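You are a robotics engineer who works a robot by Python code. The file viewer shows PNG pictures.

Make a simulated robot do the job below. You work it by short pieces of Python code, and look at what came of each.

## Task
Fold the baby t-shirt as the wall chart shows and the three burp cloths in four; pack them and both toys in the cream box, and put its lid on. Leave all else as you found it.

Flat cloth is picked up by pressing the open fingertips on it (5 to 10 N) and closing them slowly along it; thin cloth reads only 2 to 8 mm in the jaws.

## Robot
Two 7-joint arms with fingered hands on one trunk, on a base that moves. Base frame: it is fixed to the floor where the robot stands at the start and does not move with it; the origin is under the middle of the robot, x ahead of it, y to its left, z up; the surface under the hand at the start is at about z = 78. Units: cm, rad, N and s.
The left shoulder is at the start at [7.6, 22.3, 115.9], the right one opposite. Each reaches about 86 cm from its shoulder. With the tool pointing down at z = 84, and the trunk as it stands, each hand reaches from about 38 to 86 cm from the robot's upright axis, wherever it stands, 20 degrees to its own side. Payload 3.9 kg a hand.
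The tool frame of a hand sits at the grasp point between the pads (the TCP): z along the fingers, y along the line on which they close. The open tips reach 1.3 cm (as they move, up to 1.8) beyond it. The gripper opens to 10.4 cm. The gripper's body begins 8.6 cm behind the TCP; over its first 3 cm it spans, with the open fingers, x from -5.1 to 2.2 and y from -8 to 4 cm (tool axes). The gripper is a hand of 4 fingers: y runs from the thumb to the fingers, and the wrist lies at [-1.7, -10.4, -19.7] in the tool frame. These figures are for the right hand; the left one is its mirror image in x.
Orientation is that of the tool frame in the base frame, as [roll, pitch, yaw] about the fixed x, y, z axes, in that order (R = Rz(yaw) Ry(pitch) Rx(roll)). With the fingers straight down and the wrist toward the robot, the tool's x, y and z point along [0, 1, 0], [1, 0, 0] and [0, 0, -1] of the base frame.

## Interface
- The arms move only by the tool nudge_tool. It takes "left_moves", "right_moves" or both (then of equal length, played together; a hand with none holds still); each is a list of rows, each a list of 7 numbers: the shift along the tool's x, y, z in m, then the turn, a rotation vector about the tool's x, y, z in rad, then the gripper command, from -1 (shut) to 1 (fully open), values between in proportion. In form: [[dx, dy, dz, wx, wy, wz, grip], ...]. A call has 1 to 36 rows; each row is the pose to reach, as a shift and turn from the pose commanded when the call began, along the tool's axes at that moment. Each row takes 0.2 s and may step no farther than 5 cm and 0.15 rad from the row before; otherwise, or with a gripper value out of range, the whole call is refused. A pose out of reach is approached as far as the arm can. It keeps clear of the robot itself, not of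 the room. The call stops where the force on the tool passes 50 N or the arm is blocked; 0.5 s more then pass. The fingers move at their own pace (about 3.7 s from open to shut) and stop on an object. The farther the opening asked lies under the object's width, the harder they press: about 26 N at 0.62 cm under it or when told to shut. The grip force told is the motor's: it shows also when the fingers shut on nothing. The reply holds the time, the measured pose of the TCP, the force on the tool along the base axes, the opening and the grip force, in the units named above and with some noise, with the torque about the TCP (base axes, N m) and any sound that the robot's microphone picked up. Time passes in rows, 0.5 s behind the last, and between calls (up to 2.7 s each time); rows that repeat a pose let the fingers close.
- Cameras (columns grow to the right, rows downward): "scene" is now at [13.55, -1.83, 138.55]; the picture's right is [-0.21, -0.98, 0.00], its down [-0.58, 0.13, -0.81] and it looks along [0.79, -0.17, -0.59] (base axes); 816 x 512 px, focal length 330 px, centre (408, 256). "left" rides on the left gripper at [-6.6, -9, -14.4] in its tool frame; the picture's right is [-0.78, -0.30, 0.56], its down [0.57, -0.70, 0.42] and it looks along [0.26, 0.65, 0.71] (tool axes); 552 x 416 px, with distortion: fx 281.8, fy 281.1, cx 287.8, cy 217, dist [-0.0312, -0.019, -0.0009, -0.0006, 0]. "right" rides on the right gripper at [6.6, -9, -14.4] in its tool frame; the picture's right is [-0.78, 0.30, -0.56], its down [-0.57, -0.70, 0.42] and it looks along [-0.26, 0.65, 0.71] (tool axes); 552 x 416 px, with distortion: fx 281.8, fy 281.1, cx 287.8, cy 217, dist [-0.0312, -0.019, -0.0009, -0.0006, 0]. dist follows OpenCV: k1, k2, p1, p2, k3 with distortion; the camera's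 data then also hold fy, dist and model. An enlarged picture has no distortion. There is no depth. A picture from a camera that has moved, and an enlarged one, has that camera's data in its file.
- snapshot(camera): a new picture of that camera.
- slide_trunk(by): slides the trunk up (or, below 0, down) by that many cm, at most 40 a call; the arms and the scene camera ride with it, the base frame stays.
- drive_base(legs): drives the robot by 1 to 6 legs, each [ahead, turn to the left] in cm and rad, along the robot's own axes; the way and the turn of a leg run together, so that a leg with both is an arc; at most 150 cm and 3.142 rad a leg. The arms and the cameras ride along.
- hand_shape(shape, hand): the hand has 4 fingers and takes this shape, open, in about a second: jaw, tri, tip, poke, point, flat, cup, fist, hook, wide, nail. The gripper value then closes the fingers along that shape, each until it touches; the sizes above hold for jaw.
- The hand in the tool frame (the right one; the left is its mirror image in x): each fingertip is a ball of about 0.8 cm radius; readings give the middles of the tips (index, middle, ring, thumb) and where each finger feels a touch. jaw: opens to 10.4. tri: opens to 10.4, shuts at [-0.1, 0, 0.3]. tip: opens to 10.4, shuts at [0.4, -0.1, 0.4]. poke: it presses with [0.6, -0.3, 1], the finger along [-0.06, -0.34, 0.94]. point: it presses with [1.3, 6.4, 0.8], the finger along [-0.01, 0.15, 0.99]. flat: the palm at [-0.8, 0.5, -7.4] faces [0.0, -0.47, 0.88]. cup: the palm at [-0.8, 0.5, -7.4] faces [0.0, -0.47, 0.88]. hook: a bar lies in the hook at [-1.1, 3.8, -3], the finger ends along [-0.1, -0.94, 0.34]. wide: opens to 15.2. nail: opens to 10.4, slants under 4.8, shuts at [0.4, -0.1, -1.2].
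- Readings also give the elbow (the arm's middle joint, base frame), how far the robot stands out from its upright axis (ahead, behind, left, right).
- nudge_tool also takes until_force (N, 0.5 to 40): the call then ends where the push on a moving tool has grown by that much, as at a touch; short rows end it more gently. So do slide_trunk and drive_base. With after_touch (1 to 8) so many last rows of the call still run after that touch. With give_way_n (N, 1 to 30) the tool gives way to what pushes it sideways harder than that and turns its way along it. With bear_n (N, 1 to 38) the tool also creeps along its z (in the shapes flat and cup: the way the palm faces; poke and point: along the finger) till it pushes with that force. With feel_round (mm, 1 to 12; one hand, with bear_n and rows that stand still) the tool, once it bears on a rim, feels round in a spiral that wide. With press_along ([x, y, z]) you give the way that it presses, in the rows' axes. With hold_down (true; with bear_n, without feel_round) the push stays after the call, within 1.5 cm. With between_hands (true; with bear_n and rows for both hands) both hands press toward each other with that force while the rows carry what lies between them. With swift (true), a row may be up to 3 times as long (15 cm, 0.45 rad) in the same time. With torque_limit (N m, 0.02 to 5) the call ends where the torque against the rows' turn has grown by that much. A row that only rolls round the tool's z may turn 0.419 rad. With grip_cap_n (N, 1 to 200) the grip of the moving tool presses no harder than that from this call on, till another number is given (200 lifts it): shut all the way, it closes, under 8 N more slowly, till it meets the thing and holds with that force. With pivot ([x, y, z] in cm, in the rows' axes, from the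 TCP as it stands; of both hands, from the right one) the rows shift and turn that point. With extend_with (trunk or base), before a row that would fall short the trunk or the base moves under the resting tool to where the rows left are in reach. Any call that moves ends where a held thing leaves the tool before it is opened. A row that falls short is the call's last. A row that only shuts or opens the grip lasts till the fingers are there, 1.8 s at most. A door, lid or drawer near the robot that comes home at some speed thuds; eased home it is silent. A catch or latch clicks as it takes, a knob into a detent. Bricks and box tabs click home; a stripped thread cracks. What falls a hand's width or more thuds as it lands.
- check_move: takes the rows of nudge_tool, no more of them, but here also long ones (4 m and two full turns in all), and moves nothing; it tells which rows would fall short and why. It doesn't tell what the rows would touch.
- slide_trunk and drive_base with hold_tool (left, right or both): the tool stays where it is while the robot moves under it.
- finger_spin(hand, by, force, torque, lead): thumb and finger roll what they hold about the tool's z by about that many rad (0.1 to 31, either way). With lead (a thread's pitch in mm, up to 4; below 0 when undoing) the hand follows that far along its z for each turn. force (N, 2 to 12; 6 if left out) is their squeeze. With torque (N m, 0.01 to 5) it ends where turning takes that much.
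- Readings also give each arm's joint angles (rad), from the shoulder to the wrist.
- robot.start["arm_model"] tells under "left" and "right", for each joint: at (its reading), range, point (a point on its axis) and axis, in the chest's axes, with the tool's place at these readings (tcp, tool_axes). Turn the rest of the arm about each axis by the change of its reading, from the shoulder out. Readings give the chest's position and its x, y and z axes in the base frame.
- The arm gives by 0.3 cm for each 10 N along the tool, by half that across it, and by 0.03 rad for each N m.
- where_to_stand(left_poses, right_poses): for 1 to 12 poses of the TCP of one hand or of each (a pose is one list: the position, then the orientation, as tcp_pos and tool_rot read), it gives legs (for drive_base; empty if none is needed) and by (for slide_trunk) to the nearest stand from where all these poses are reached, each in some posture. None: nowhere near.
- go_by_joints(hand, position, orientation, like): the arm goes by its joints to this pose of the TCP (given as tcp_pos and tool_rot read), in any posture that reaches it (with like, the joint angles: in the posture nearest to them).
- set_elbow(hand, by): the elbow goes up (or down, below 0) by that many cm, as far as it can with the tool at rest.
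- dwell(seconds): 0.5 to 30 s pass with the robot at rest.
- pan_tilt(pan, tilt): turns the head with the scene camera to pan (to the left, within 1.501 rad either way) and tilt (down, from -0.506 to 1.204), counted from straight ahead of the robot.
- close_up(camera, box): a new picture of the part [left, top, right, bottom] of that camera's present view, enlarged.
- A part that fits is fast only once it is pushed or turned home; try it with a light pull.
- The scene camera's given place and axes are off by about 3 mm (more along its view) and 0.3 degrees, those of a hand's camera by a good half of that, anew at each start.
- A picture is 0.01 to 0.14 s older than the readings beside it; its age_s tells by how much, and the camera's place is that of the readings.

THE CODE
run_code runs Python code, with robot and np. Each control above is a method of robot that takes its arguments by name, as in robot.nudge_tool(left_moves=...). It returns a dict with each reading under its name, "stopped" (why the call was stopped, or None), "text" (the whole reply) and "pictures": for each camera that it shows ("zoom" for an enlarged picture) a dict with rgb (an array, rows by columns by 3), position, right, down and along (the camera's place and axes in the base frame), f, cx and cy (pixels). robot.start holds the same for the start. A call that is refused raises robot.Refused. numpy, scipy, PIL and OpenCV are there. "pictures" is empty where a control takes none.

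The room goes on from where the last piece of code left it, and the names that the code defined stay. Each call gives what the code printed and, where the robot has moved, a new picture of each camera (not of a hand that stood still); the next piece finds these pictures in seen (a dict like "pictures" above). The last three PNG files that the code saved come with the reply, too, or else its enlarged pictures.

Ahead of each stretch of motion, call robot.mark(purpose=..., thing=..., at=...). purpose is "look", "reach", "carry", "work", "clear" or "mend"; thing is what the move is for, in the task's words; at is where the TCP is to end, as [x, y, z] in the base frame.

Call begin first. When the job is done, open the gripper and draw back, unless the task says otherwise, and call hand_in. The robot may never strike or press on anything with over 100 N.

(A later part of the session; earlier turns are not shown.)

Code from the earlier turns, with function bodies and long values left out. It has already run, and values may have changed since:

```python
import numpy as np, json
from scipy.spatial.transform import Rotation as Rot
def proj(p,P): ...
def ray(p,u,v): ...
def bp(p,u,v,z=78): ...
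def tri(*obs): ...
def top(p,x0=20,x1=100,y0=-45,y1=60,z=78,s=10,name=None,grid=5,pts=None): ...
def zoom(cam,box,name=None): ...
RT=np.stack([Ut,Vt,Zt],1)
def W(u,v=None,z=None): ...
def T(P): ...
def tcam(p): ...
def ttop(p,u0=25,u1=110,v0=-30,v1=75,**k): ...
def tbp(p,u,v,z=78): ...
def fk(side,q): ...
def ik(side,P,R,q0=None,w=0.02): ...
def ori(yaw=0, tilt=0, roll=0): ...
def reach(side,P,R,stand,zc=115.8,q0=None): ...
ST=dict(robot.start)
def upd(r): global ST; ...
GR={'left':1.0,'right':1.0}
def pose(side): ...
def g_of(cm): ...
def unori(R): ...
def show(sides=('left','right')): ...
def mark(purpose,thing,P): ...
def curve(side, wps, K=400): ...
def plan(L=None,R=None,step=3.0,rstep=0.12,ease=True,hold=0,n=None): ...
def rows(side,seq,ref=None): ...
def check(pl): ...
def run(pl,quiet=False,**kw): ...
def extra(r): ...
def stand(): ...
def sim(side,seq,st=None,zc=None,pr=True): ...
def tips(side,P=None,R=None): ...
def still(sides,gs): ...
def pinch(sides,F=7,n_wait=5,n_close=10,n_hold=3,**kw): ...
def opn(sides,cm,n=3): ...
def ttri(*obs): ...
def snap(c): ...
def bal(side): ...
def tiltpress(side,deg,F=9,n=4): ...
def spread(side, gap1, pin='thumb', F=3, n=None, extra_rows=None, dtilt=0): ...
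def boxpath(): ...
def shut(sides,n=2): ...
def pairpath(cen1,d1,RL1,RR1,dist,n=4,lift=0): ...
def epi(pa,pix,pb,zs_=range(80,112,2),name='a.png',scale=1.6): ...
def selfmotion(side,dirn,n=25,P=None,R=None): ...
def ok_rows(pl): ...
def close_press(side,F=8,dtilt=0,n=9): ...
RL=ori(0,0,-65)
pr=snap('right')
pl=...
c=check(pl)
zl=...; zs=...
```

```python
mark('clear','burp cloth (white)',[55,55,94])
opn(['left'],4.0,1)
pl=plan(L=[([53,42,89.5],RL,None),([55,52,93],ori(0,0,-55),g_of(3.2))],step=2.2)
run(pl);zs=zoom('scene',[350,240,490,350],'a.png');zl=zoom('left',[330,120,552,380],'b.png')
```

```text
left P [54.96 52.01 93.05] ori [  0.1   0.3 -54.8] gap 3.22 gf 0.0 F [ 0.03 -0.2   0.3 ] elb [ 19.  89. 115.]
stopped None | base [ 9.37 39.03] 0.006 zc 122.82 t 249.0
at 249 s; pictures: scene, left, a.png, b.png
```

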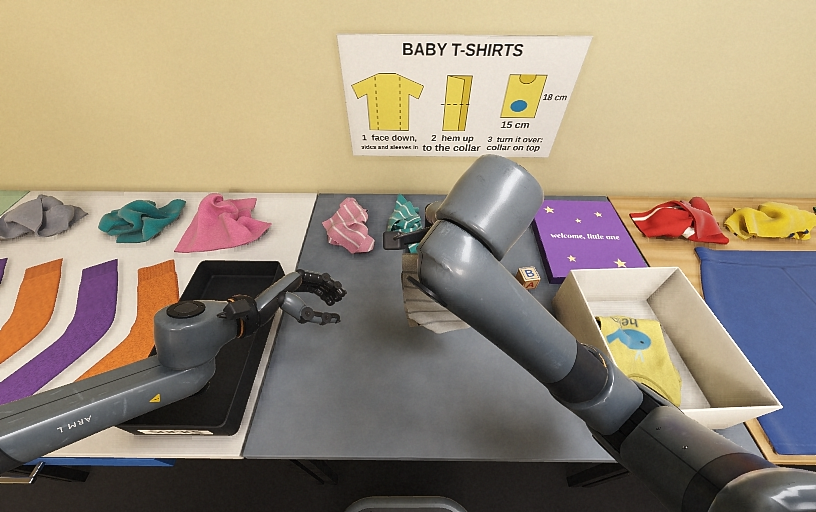

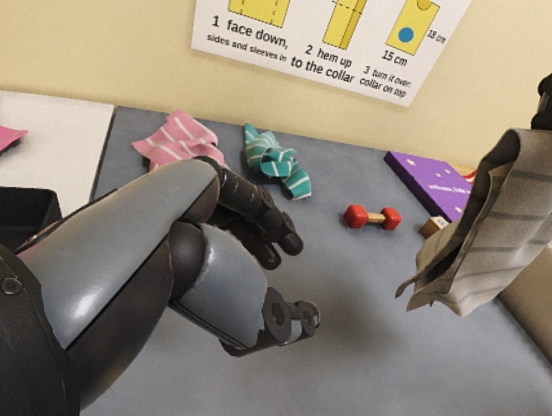

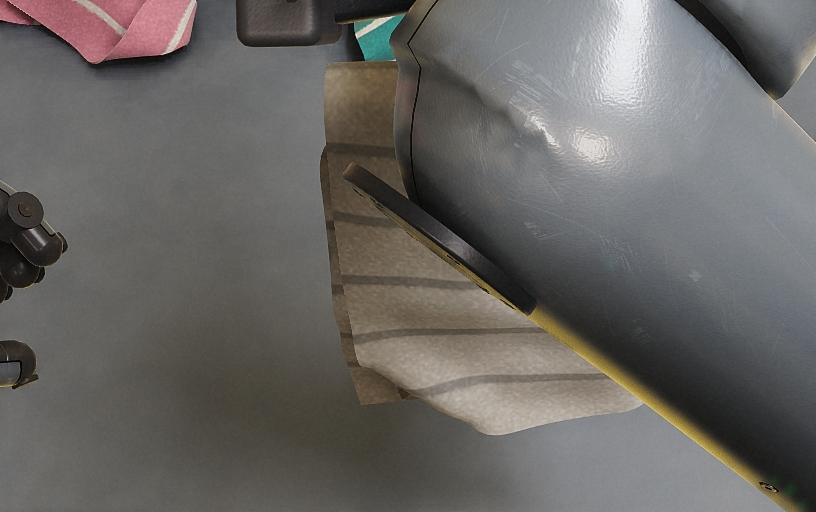

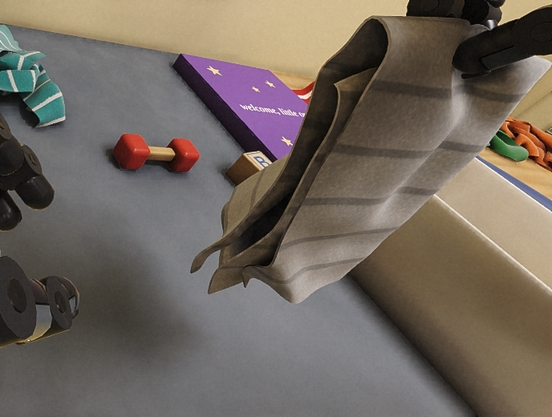

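```python
zoom('left',[385,255,480,325],'b.png')
def boxlay(vc,uend,zend,z0=108):
    return [([50,20,z0],ori(2,-2),None),([40,2,z0],ori(2,-8),None),([34,vc,z0-3],ori(2,-12),None),([35,vc,100.5],ori(2,-15),None),([41,vc,96],ori(2,-18),None),([47,vc,93],ori(2,-20),None),([52,vc,89],ori(2,-20),None),([uend-1.5,vc,zend+2],ori(2,-18),None),([uend,vc,zend],ori(2,-16),None)]
c=check(plan(R=boxlay(-4,55.5,83.5)))
print(robot.where_to_stand(right_poses=[list(W(p))+list(Rot.from_matrix(RT@R_).as_euler('xyz')) for p,R_,_ in boxlay(-4,55.5,83.5)])['text'])
```

```text
check: right hand would fall short: row 3, 4, 5, 6, 7, 8, 9, 10, 11, 12, 13, 14, 15, 16, 17, 18, 19, 20, 21, 22, 23 (row 3: joint 4, 6 at its end (1 is at the shoulder); short by 1.3 cm and 0.0 rad; another posture of the arm reaches the last pose; with extend_with the robot looks for a place from which the rows are in reach)
right fingertips at the last pose, as now bent (base frame): [[55.2, -11.8, 82.9], [55.0, -13.7, 82.9], [54.3, -15.5, 83.4], [53.7, -12.5, 83.8]]
legs: []
by: -10.0
at 249 s; pictures: scene, b.png
```

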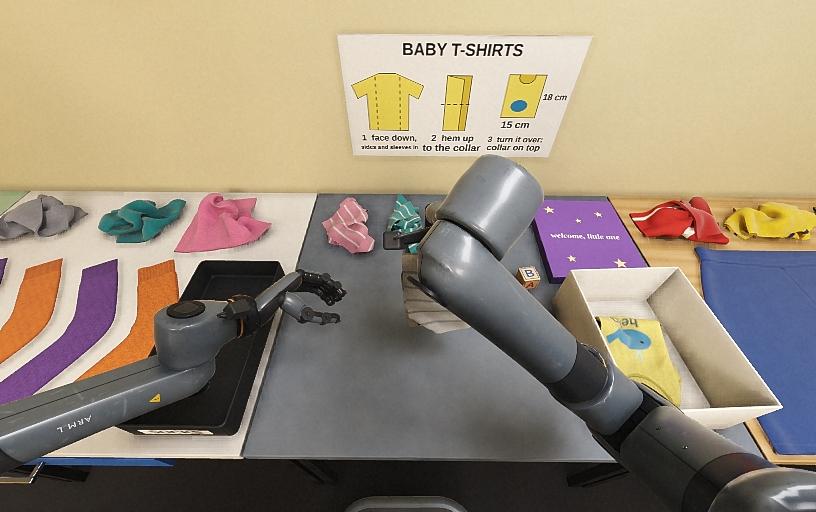

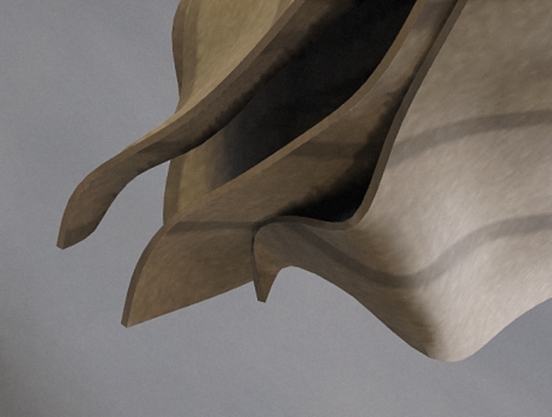

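```python
def boxlay(vc,uend,zend,lead=True):
    w=[([62,20,108],ori(3,0),None),([70,2,108],ori(2,0),None)] if lead else []
    return w+[([71.5,vc,104],ori(2,0),None),([69,vc,100],ori(2,2),None),([63,vc,96.5],ori(2,6),None),([56,vc,93.5],ori(2,8),None),([51,vc,89.5],ori(2,5),None),([uend,vc,zend],ori(2,0),None)]
mark('carry','burp cloth (white)',[47.3,-4.3,84.3])
pl=plan(R=boxlay(-4.3,47.3,84.3),step=2.4)
c=check(pl)
if 'every row' in c['text']:
    run(pl);zs=zoom('scene',[540,240,800,440],'a.png')
```

```text
check: every row is in reach
right fingertips at the last pose, as now bent (base frame): [[47.2, -10.8, 84.0], [47.0, -12.7, 84.1], [46.2, -14.5, 84.4], [45.5, -11.5, 84.5]]
right P [47.12 -4.36 84.43] ori [ 1.7  0.2 -0.2] gap 0.59 gf 26.0 F [0.27 0.24 0.1 ] elb [ 5.  7. 98.]
stopped None | base [ 9.37 39.02] 0.006 zc 122.82 t 256.2
at 256 s; pictures: scene, right, a.png
```

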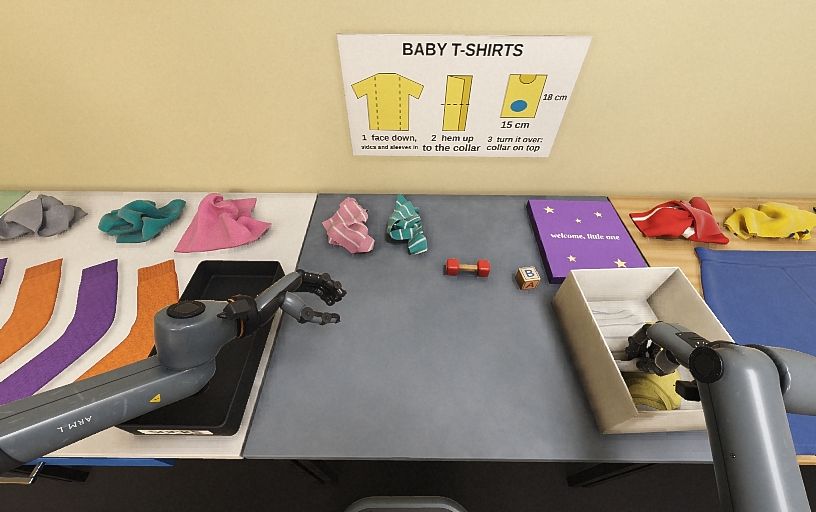

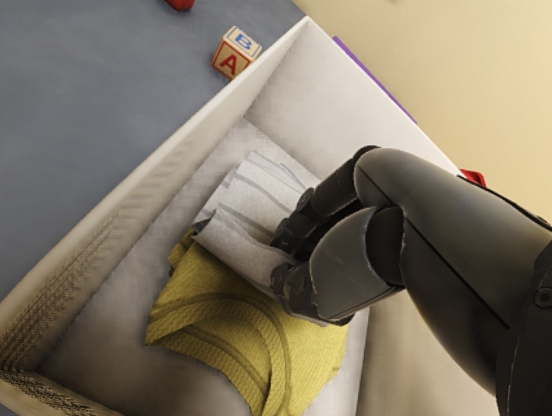

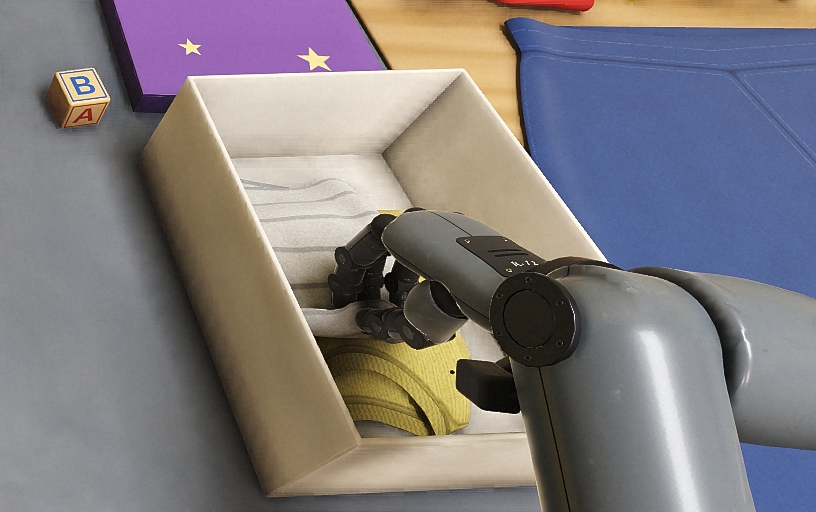

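```python
def release(side,cm,n=2):
    # open fully past the cloth first, then leave
    r=upd(robot.nudge_tool(**{side+'_moves':[[0,0,0,0,0,0,g_of(cm)]]}));GR[side]=g_of(cm)
def go(pl,**kw):
    # run, and carry on if the call ends only because the released cloth slid off the open hand
    r=run(pl,**kw)
    if r['stopped'] and 'left the tool' in r['stopped'] and all(q[-1][2]>-0.9 for q in pl.values()):
        rest={}
        i0=max(int(np.argmin([np.linalg.norm(x[0]-pose(s)[0]) for x in q])) for s,q in pl.items())+1
        rest={s:q[i0:] for s,q in pl.items()}
        if len(next(iter(rest.values()))): r=run(rest,**kw)
    return r
mark('clear','burp cloth (white)',[52,0,97])
run(plan(R=[([46.6,-4.3,83.2],ori(2,4),None)],step=1,ease=False),quiet=True)
release('right',3.0)
go(plan(R=[([45.2,-4.3,85.5],ori(2,0),None),([46.5,-4.3,91],ori(2,-3),None),([53,-3,97],ori(5,-5),None)],step=2.5))
zs=zoom('scene',[540,240,800,440],'a.png');ttop(snap('right'),34,70,-24,10,s=24,name='b.png',z=82,grid=2)
TA=zoom('scene',[375,185,445,265],'c.png')
```

```text
right P [53.08 -2.98 96.95] ori [ 5.  -4.8  0.3] gap 3.02 gf 0.0 F [ 0.37  0.26 -0.3 ] elb [15. -1. 99.]
stopped None | base [ 9.37 39.03] 0.006 zc 122.81 t 260.3
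at 260 s; pictures: scene, right, a.png, b.png, c.png
```

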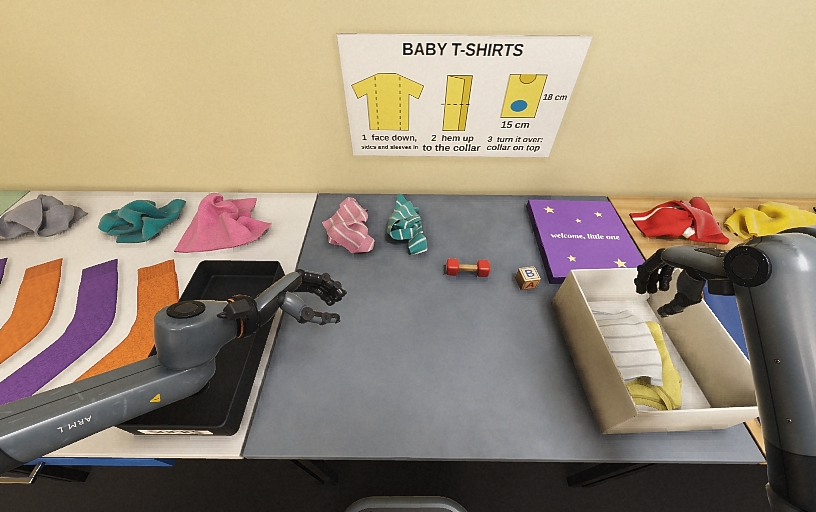

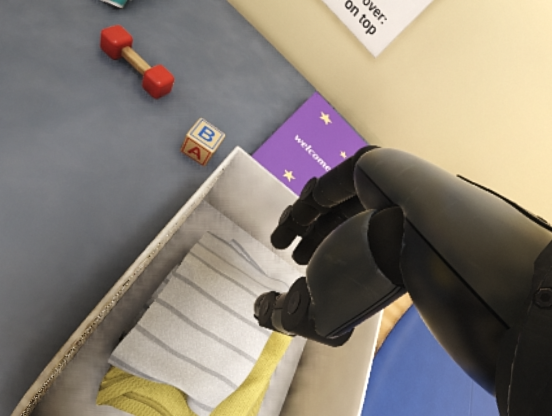

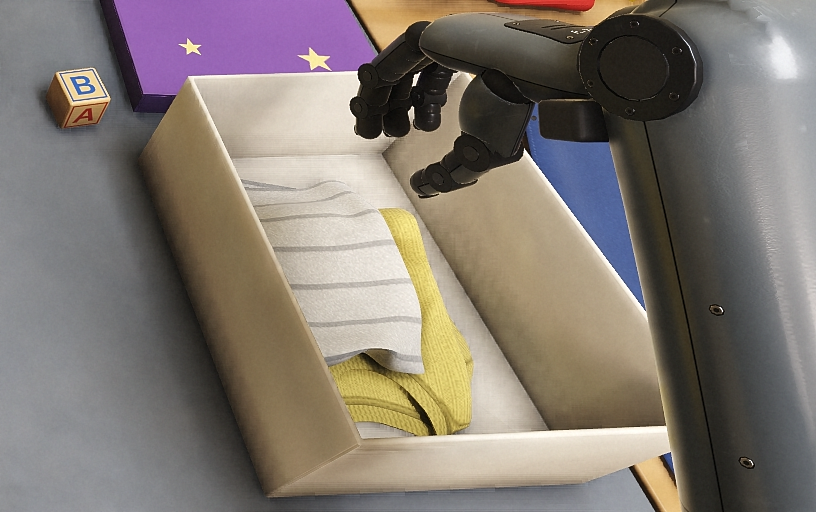

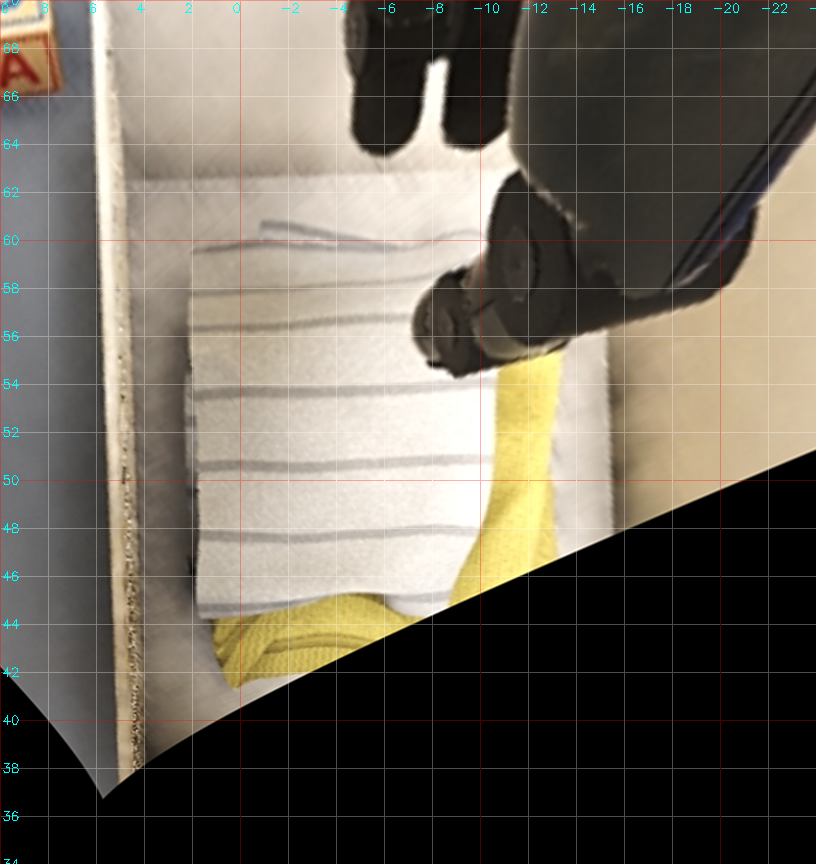

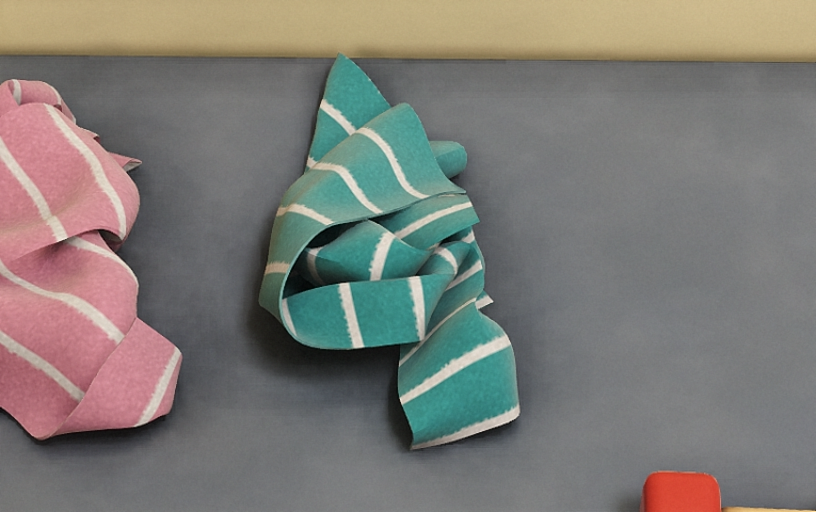

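```python
TB=zoom('left',[235,115,330,210],'a.png');PB=zoom('left',[125,100,235,185],'b.png');PA=zoom('scene',[315,190,385,260],'c.png')
```

```text
at 260 s; pictures: a.png, b.png, c.png
```

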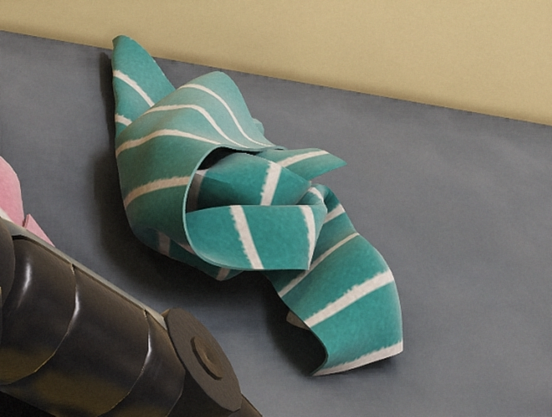

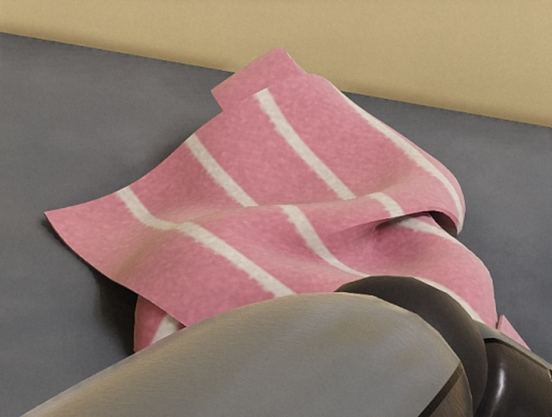

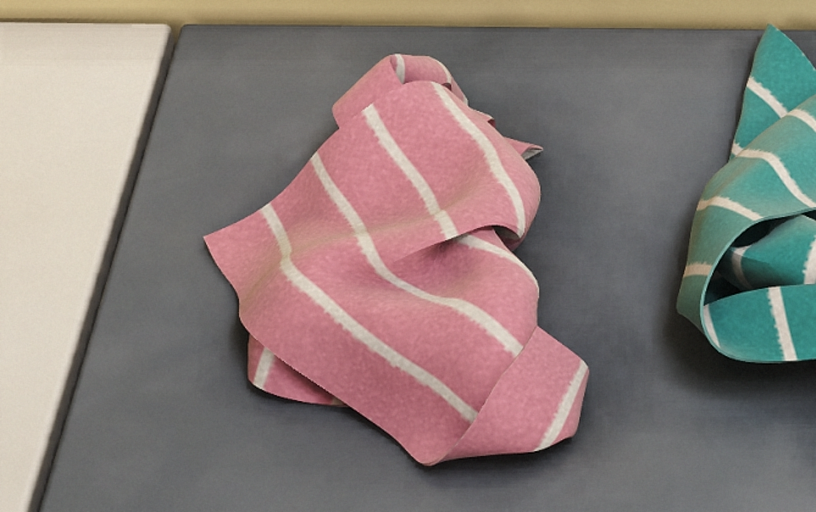

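```python
print('teal corner',ttri((TA,411,449),(TB,312,376)),'right end',ttri((TA,519,412),(TB,403,347)))
print('stripe L',ttri((TA,401,401),(TB,306,324)),'stripe R',ttri((TA,509,340),(TB,392,275)),'edge',ttri((TA,411,428),(TB,327,356)))
print('pink corner',ttri((PA,204,237),(PB,45,212)),'s1',ttri((PA,266,206),(PB,121,190)),'s2',ttri((PA,314,154),(PB,190,137)),'side',ttri((PA,250,333),(PB,137,294)))
```

```text
teal corner (array([79.55, 38.53, 78.7 ]), array([0.17, 0.17])) right end (array([81.01, 34.07, 79.33]), array([0.2, 0.2]))
stripe L (array([80.78, 38.95, 80.29]), array([0.16, 0.16])) stripe R (array([83.3 , 34.48, 81.25]), array([0.18, 0.18])) edge (array([79.3 , 38.51, 80.1 ]), array([0.29, 0.29]))
pink corner (array([91.42, 63.59, 79.31]), array([0.21, 0.21])) s1 (array([92.78, 61.33, 79.71]), array([0.2, 0.2])) s2 (array([93.52, 59.21, 81.72]), array([0.22, 0.22])) side (array([84.88, 60.58, 80.69]), array([0.1, 0.1]))
at 260 s; pictures: none, as the robot has not moved
```

```python
print('top s1',ttri((TA,345,284),(TB,236,206)),'bot s1',ttri((TA,358,346),(TB,258,268)))
print('top s2',ttri((TA,416,277),(TB,306,206)),'bot s2',ttri((TA,421,340),(TB,311,255)))
print('behind',ttri((TA,377,279),(TB,265,205)),ttri((TA,389,234),(TB,276,164)))
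print('left',ttri((TA,285,301),(TB,186,212)))
```

```text
top s1 (array([85.43, 41.26, 82.39]), array([0.18, 0.18])) bot s1 (array([82.9 , 40.7 , 81.28]), array([0.19, 0.19]))
top s2 (array([85.42, 38.3 , 82.78]), array([0.2, 0.2])) bot s2 (array([83.36, 38.21, 81.53]), array([0.08, 0.08]))
behind (array([85.69, 39.93, 82.43]), array([0.18, 0.18])) (array([87.12, 39.4 , 83.58]), array([0.24, 0.24]))
left (array([84.26, 43.71, 82.58]), array([0.16, 0.16]))
at 260 s; pictures: none, as the robot has not moved
```

```python
mark('reach','burp cloth (teal)',[81,41.4,82.5])
RL=ori(-8,35,0)
pl=plan(L=[([68,47,90],ori(-5,20,-25),g_of(3.2)),([80.5,41.8,82.6],RL,g_of(3.2))],R=[([56,6,101],ori(5,0,20),g_of(4)),([57,14,101],ori(5,0,45),g_of(5))],step=3,rstep=0.12)
c=check(pl)
if 'every row' in c['text']:
    run(pl);print(ST['left_joint angles']);zl=zoom('left',[200,150,420,380],'a.png');zs=zoom('scene',[360,185,460,285],'b.png')
```

```text
check: every row is in reach
left fingertips at the last pose, as now bent (base frame): [[87.7, 27.7, 83.6], [88.3, 29.6, 83.7], [88.7, 31.7, 84.0], [84.1, 29.7, 80.9]]
right fingertips at the last pose, as now bent (base frame): [[60.7, 6.0, 101.3], [60.6, 4.6, 99.9], [60.5, 3.0, 98.7], [56.0, 5.6, 100.7]]
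left P [80.55 41.83 82.55] ori [-7.8 34.7  0. ] gap 3.22 gf 0.1 F [0.1  0.02 0.2 ] elb [ 41.  70. 109.]
right P [ 56.95  13.93 100.99] ori [ 5.2 -0.1 45.2] gap 4.9 gf 0.0 F [ 0.41 -0.04  0.3 ] elb [20.  8. 95.]
stopped None | base [ 9.37 39.03] 0.006 zc 122.86 t 263.3
[0.942, 0.529, -1.58, 1.141, -0.527, -0.756, 2.149]
at 263 s; pictures: scene, right, left, a.png, b.png
```

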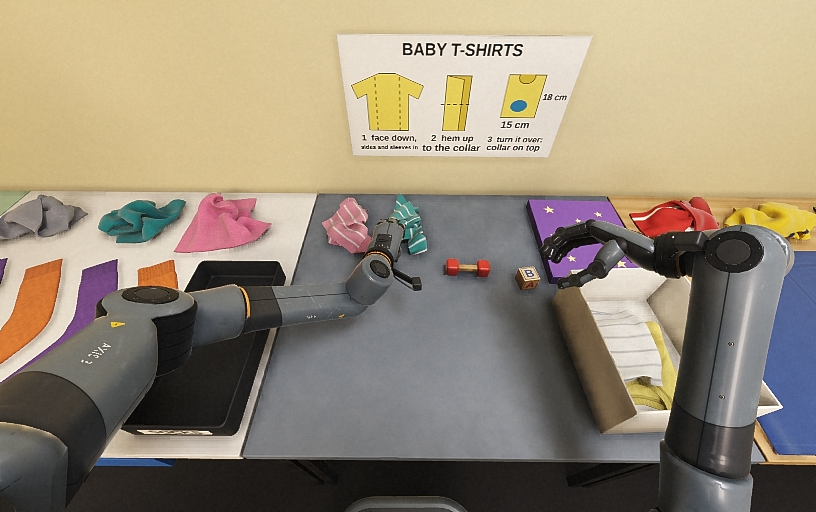

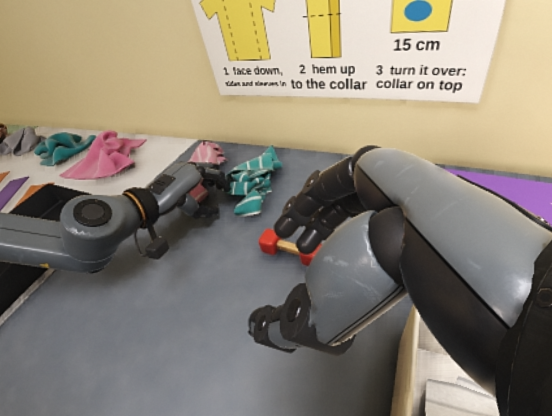

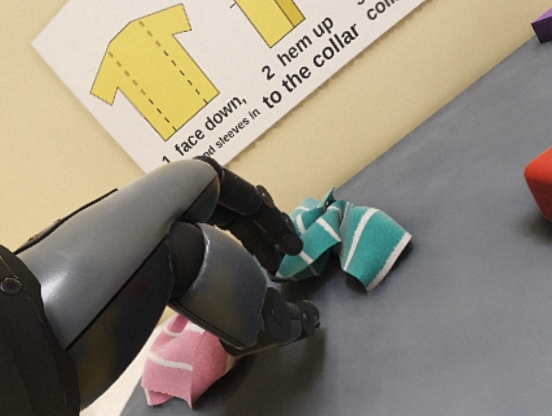

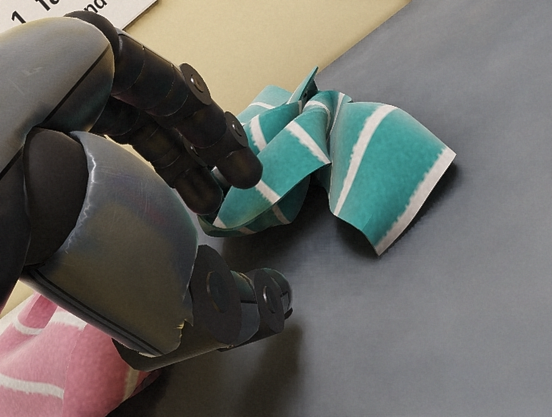

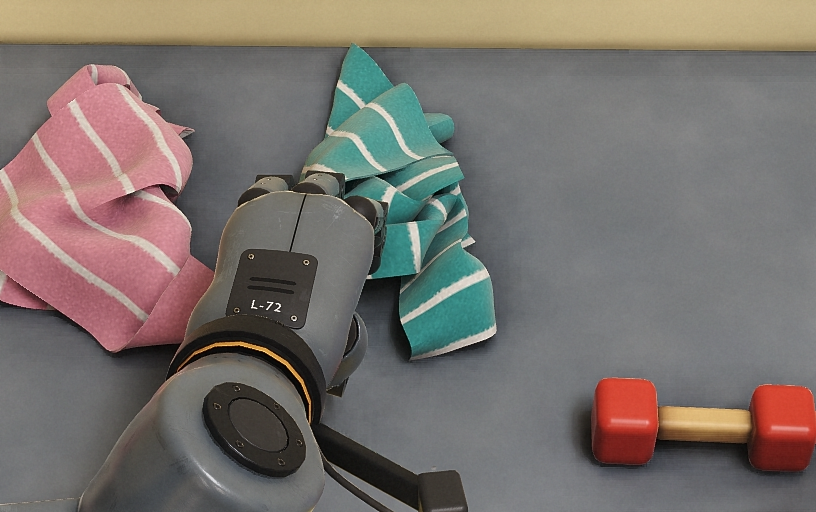

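```python
mark('reach','burp cloth (teal)',[84.6,41,81.6])
run(plan(L=[([82.3,41.3,81.8],RL,None),([84.7,41,81.5],RL,None)],step=1.2))
zoom('left',[200,150,420,380],'a.png')
shut(['left'],1)
mark('carry','burp cloth (teal)',[62,48,113])
pl=plan(L=[([84,41.5,88],RL,None),([82,42.5,102],RL,None),([76,45,113],ori(-12,32,-5),None),([63,48,114],ori(-20,25,-10),None)],step=3)
c=check(pl)
if 'every row' in c['text']:
    run(pl);print(ST['left_joint angles']);zs=zoom('scene',[260,150,500,380],'b.png');zr=zoom('right',[0,20,300,350],'c.png')
```

```text
left P [84.68 40.97 81.52] ori [-8.2 35.1 -0.1] gap 3.22 gf 0.1 F [-0.08 -0.11  0.5 ] elb [ 42.  65. 108.]
stopped None | base [ 9.37 39.02] 0.006 zc 122.86 t 265.0
left P [84.67 40.98 81.5 ] ori [-8.2 35.1 -0. ] gap 0.0 gf 9.6 F [-0.08 -0.11  0.6 ] elb [ 42.  65. 108.]
stopped None | base [ 9.37 39.02] 0.006 zc 122.86 t 266.7
check: every row is in reach
left fingertips at the last pose, as now bent (base frame): [[69.4, 37.1, 113.9], [70.3, 38.7, 113.5], [71.2, 40.4, 113.6], [69.2, 38.2, 113.4]]
left P [ 62.93  48.05 113.99] ori [-19.8  25.5 -10.3] gap 0.0 gf 3.0 F [0.1  0.02 0.5 ] elb [ 28.  88. 130.]
stopped None | base [ 9.37 39.02] 0.006 zc 122.85 t 271.2
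[1.307, 1.613, -1.393, 2.466, 0.459, -0.613, 1.55]
at 272 s; pictures: scene, left, a.png, b.png, c.png
```

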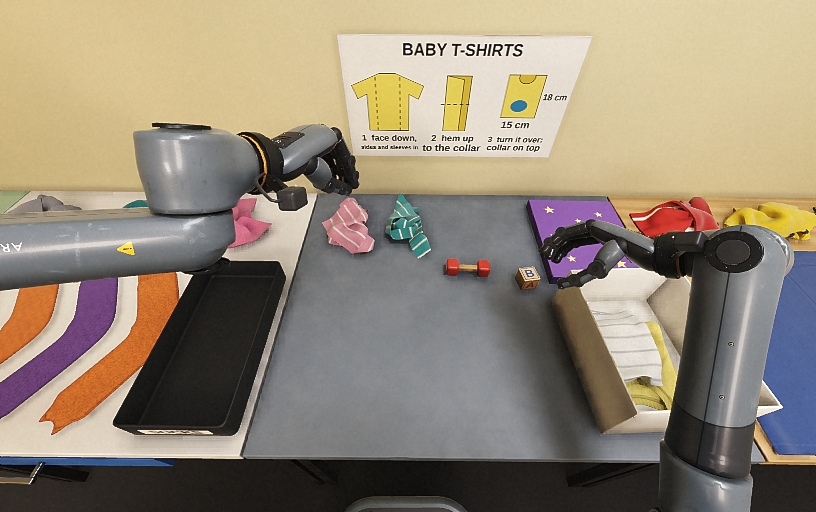

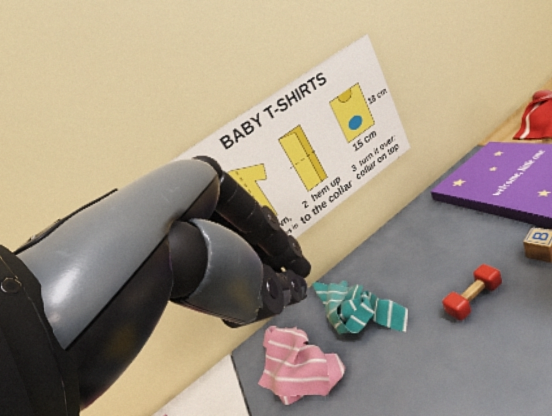

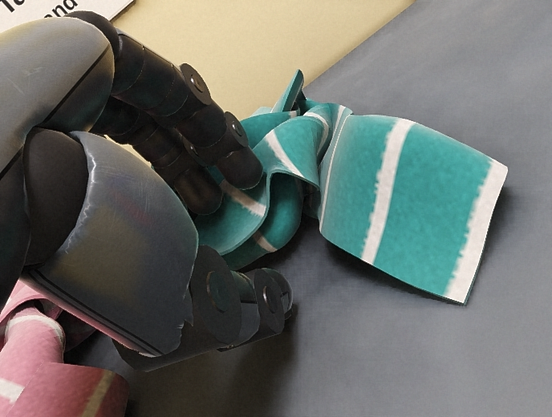

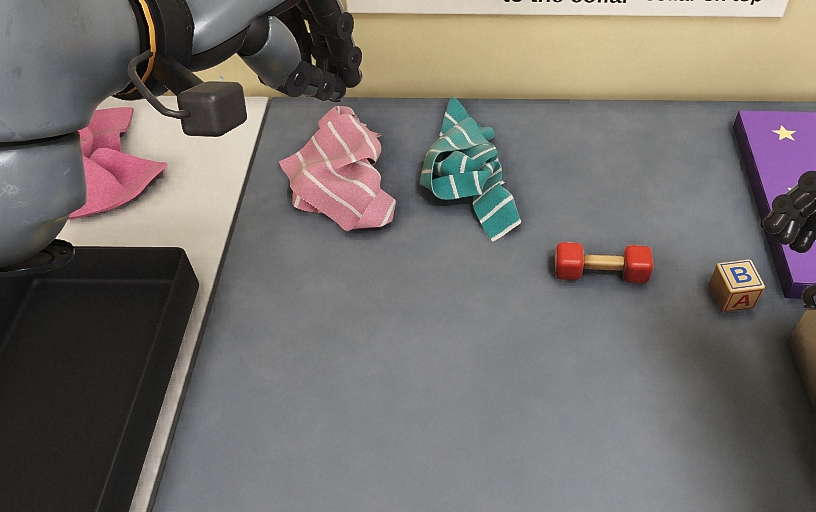

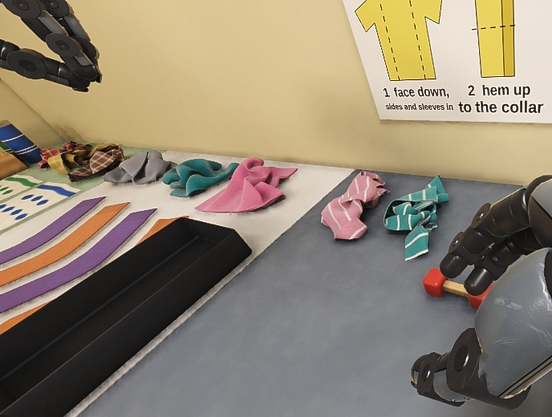

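```python
TA=zoom('scene',[375,185,455,270],'a.png');TB=zoom('left',[305,270,420,345],'b.png');TC=zoom('right',[200,140,290,225],'c.png')
```

```text
at 273 s; pictures: a.png, b.png, c.png
```

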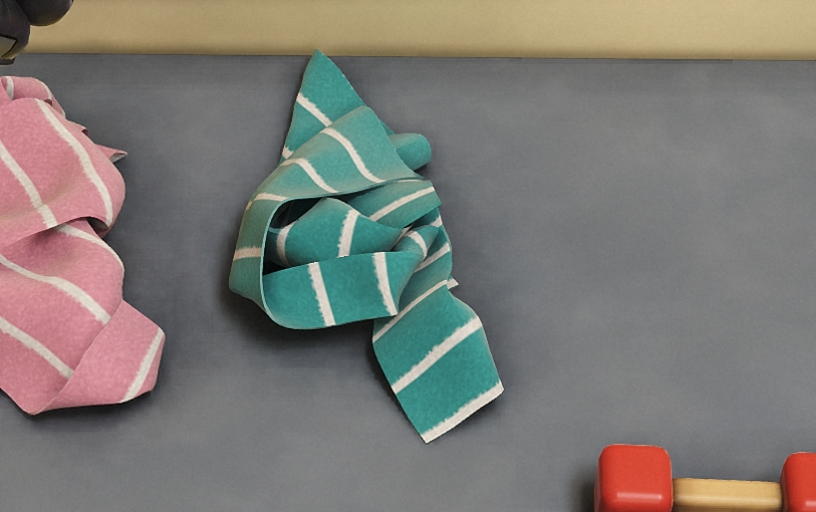

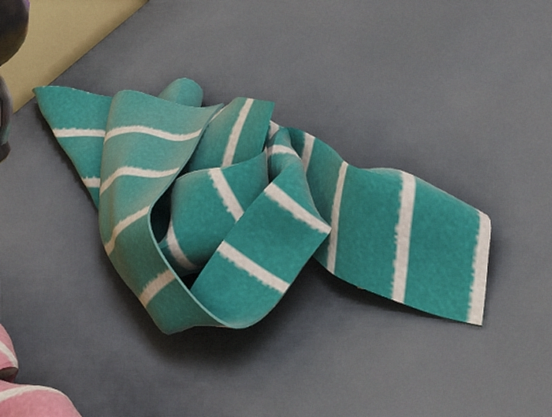

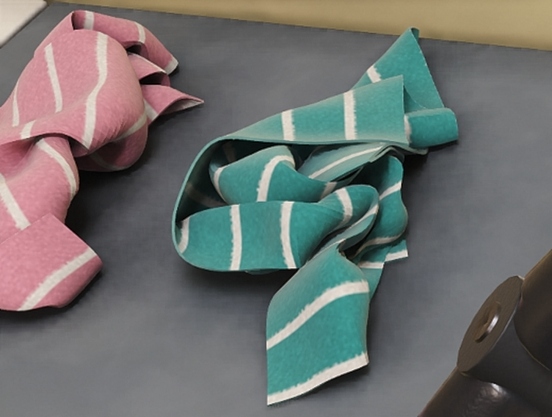

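```python
print('corner',ttri((TA,426,443),(TB,482,325),(TC,267,405)))
print('endR',ttri((TA,503,389),(TB,490,218),(TC,368,362)))
print('s1L',ttri((TA,393,390),(TB,399,302),(TC,267,344)),'s1R',ttri((TA,479,320),(TB,408,173),(TC,366,285)))
print('s2L',ttri((TA,374,340),(TB,331,272)),'s2R',ttri((TA,445,283),(TB,345,164)))
```

```text
corner (array([78.98, 36.35, 78.36]), array([0.25, 0.52, 0.43]))
endR (array([81.61, 32.9 , 78.97]), array([0.26, 0.43, 0.35]))
s1L (array([81.73, 37.78, 78.8 ]), array([0.25, 0.46, 0.36])) s1R (array([84.28, 33.92, 80.61]), array([0.28, 0.46, 0.35]))
s2L (array([83.95, 38.76, 80.  ]), array([0.3, 0.3])) s2R (array([84.93, 35.67, 82.67]), array([0.33, 0.33]))
at 273 s; pictures: none, as the robot has not moved
```

```python
mark('mend','burp cloth (teal)',[80.4,36.1,81.8])
RL=ori(-12,4,0)
pl=plan(L=[([74,41,95],ori(-14,12,-3),g_of(2.4)),([79.8,36.5,84],RL,g_of(2.4)),([80.2,36.2,81.8],RL,g_of(2.4))],step=3.5)
c=check(pl)
if 'every row' in c['text']:
    run(pl);print(ST['left_joint angles']);ttop(snap('left'),72,92,26,46,s=40,name='a.png',z=78.4,grid=2,pts=tips('left'))
```

```text
check: every row is in reach
left fingertips at the last pose, as now bent (base frame): [[84.9, 23.0, 81.3], [85.4, 24.7, 81.3], [86.0, 26.5, 81.7], [84.2, 24.1, 81.5]]
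left P [80.05 36.35 81.69] ori [-11.8   3.5   0.2] gap 2.35 gf 0.1 F [ 0.11 -0.08  0.3 ] elb [ 46.  63. 114.]
stopped None | base [ 9.37 39.03] 0.006 zc 122.8 t 275.8
[1.232, 0.358, -1.684, 1.059, 0.675, -0.672, 1.347]
at 276 s; pictures: scene, left, a.png
```

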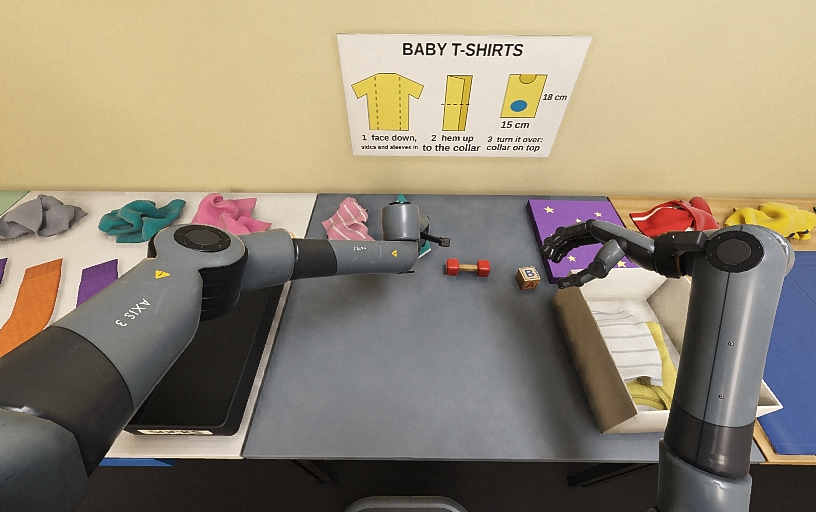

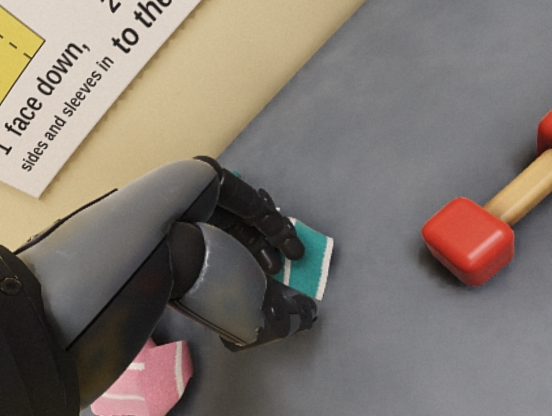

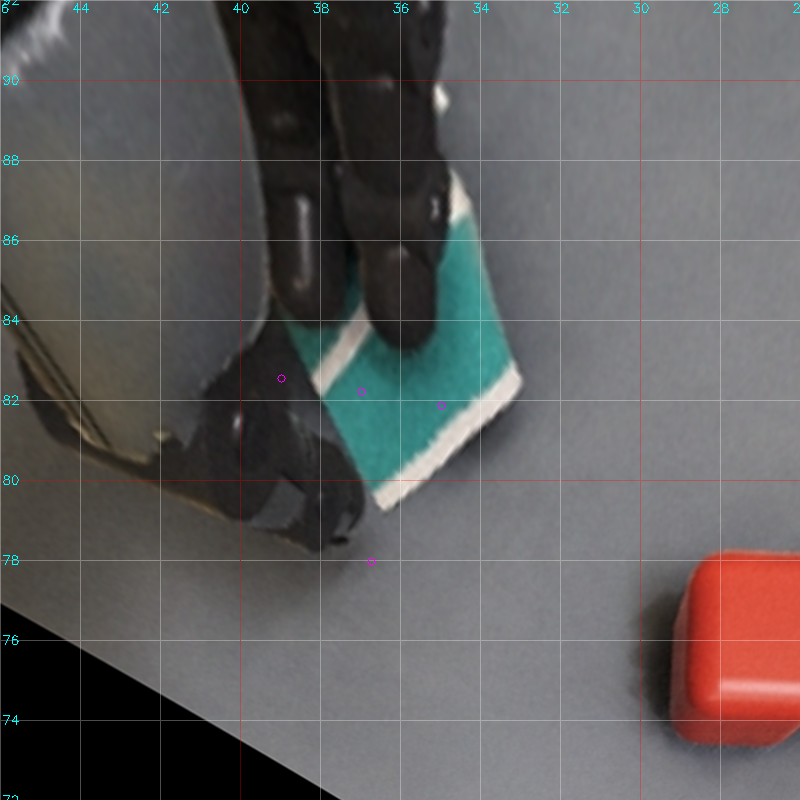

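```python
mark('reach','burp cloth (teal)',[81.1,36.1,79.3])
run(plan(L=[([81.1,36.1,79.7],ori(-12,3,0),None)],step=1.1,ease=False))
r=upd(robot.nudge_tool(**still(['left'],[GR['left']]*4),bear_n=6));bal('left')
close_press('left',6,0,n=6)
zoom('left',[220,200,380,340],'a.png')
if ST['left_gripper_force']>20:
    mark('carry','burp cloth (teal)',[82,37,88])
    run(plan(L=[([81.2,36.2,82],RL,None),([82,37,88],ori(-12,10,0),None)],step=2.2))
    zoom('right',[170,120,320,240],'b.png')
```

```text
left P [81.02 36.08 80.18] ori [-12.2   2.8   0. ] gap 2.44 gf 0.1 F [-2.32  1.26  8.6 ] elb [ 45.  60. 113.]
stopped None | base [ 9.36 39.03] 0.006 zc 122.82 t 276.9
left Fz 3.7 centre of push in tool x,y [-0.  -0.9] {'left_touch': [None, None, None, [-0.47, -2.18, 1.24]]} [[-0.85, 1.97, 0.37], [1.05, 2.03, 0.23], [3.08, 1.91, 0.04], [-0.16, -1.91, 0.28]]
left P [81.16 36.06 80.02] ori [-12.2   3.2   0. ] gap 0.17 gf 26.2 F [ 0.02 -0.1   6.3 ] elb [ 45.  60. 113.]
stopped None | base [ 9.37 39.03] 0.006 zc 122.79 t 281.3
left Fz 6.3 centre of push in tool x,y [-0.4  0.2] {} [[-0.72, 0.79, 0.27], [1.13, 0.62, 0.29], [2.99, 0.46, 0.01], [0.07, 0.26, -0.1]]
left P [81.47 36.56 84.74] ori [-12.2   7.    0. ] gap 0.06 gf 26.3 F [ 0.03 -0.2  -0.1 ] elb [ 46.  64. 115.]
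stopped stopped in row 4 (left hand): the held thing left the tool; the commanded pose is now the measured one | base [ 9.37 39.02] 0.006 zc 122.8 t 282.4
at 282 s; pictures: scene, left, a.png, b.png
```

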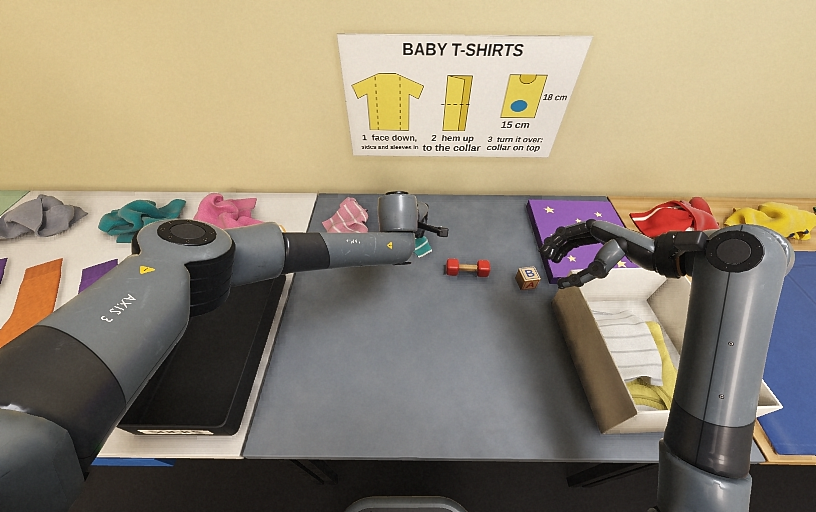

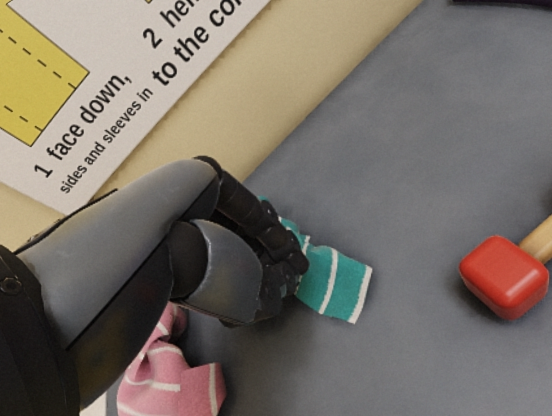

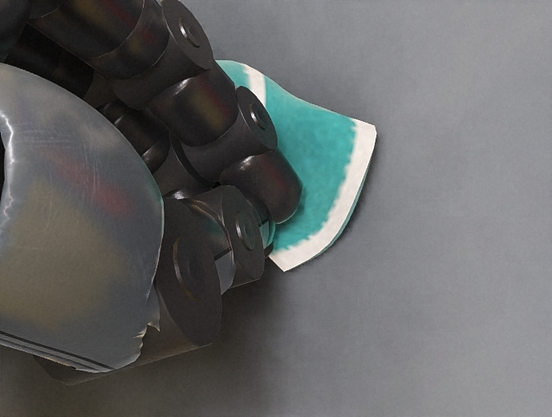

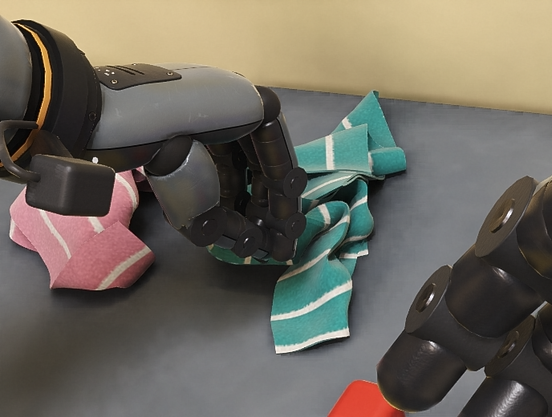

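```python
zl=zoom('left',[250,200,400,340],'b.png');zr=zoom('right',[215,140,290,225],'c.png')
ttop(snap('left'),72,92,26,46,s=40,name='a.png',z=79,grid=2,pts=tips('left'))
print(ST['left_joint angles'])
```

```text
[1.239, 0.405, -1.635, 1.108, 0.606, -0.682, 1.36]
at 282 s; pictures: b.png, c.png, a.png
```

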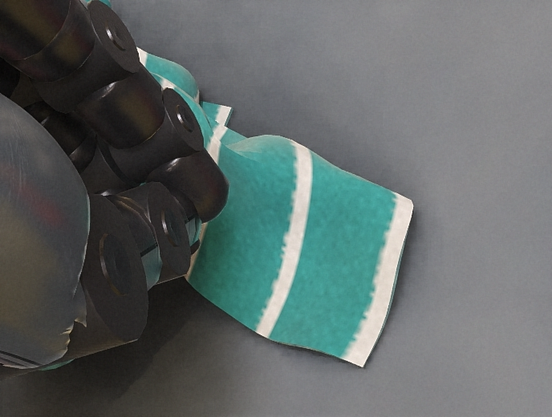

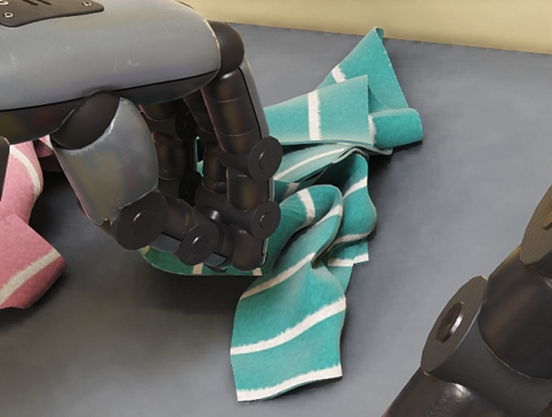

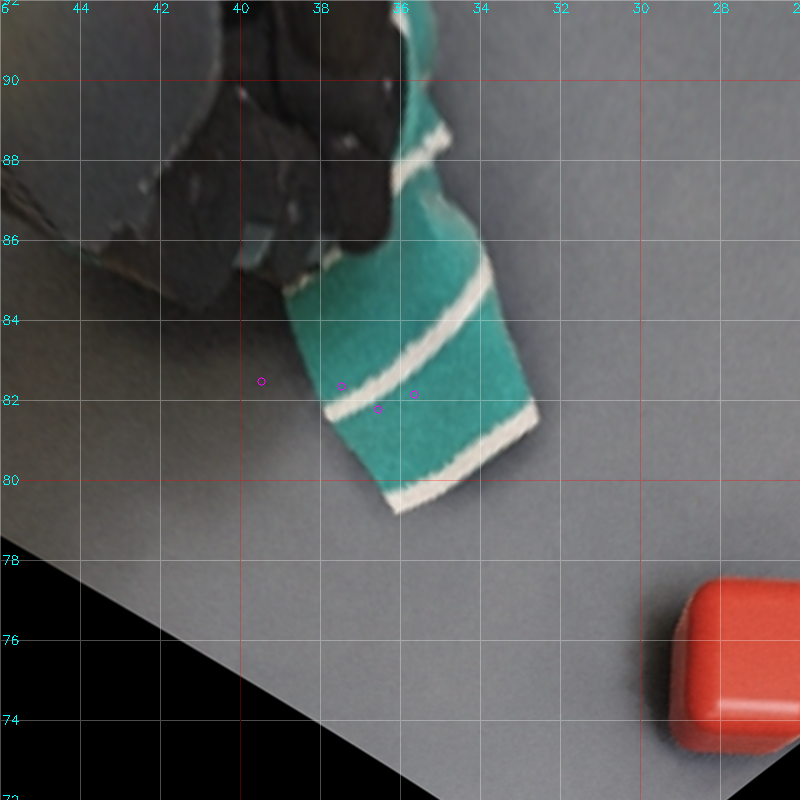

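```python
mark('mend','burp cloth (teal)',[84,35.3,80])
RL=ori(-8,4,0)
pl=plan(L=[([83.7,35.4,85],RL,g_of(4.0)),([83.9,35.3,81.2],RL,g_of(4.0))],step=0.9)
c=check(pl)
if 'every row' in c['text']:
    run(pl);r=upd(robot.nudge_tool(**still(['left'],[GR['left']]*5),bear_n=8));show(['left']);bal('left')
    zl=zoom('left',[220,200,400,360],'b.png');zr=zoom('right',[215,140,290,225],'c.png')
```

```text
check: every row is in reach
left fingertips at the last pose, as now bent (base frame): [[88.9, 21.3, 80.9], [89.2, 23.0, 81.1], [89.5, 24.9, 81.2], [88.6, 22.2, 81.3]]
left P [83.84 35.26 81.14] ori [-8.1  3.9  0.3] gap 3.92 gf 0.0 F [-0.08 -0.11  0.8 ] elb [ 44.  56. 112.]
stopped None | base [ 9.37 39.02] 0.006 zc 122.8 t 284.8
left P [84.01 35.23 80.37] ori [-8.2  4.1  0.4] gap 4.03 gf 0.0 F [-0.65 -0.4   4.5 ] elb [ 44.  54. 112.]
stopped None | base [ 9.37 39.02] 0.006 zc 122.83 t 286.2
left Fz 4.5 centre of push in tool x,y [1.3 1.9] {} [[-0.95, 2.77, 0.39], [1.11, 2.71, 0.29], [3.25, 2.8, 0.0], [-0.07, -2.92, 0.28]]
at 286 s; pictures: scene, left, b.png, c.png
```

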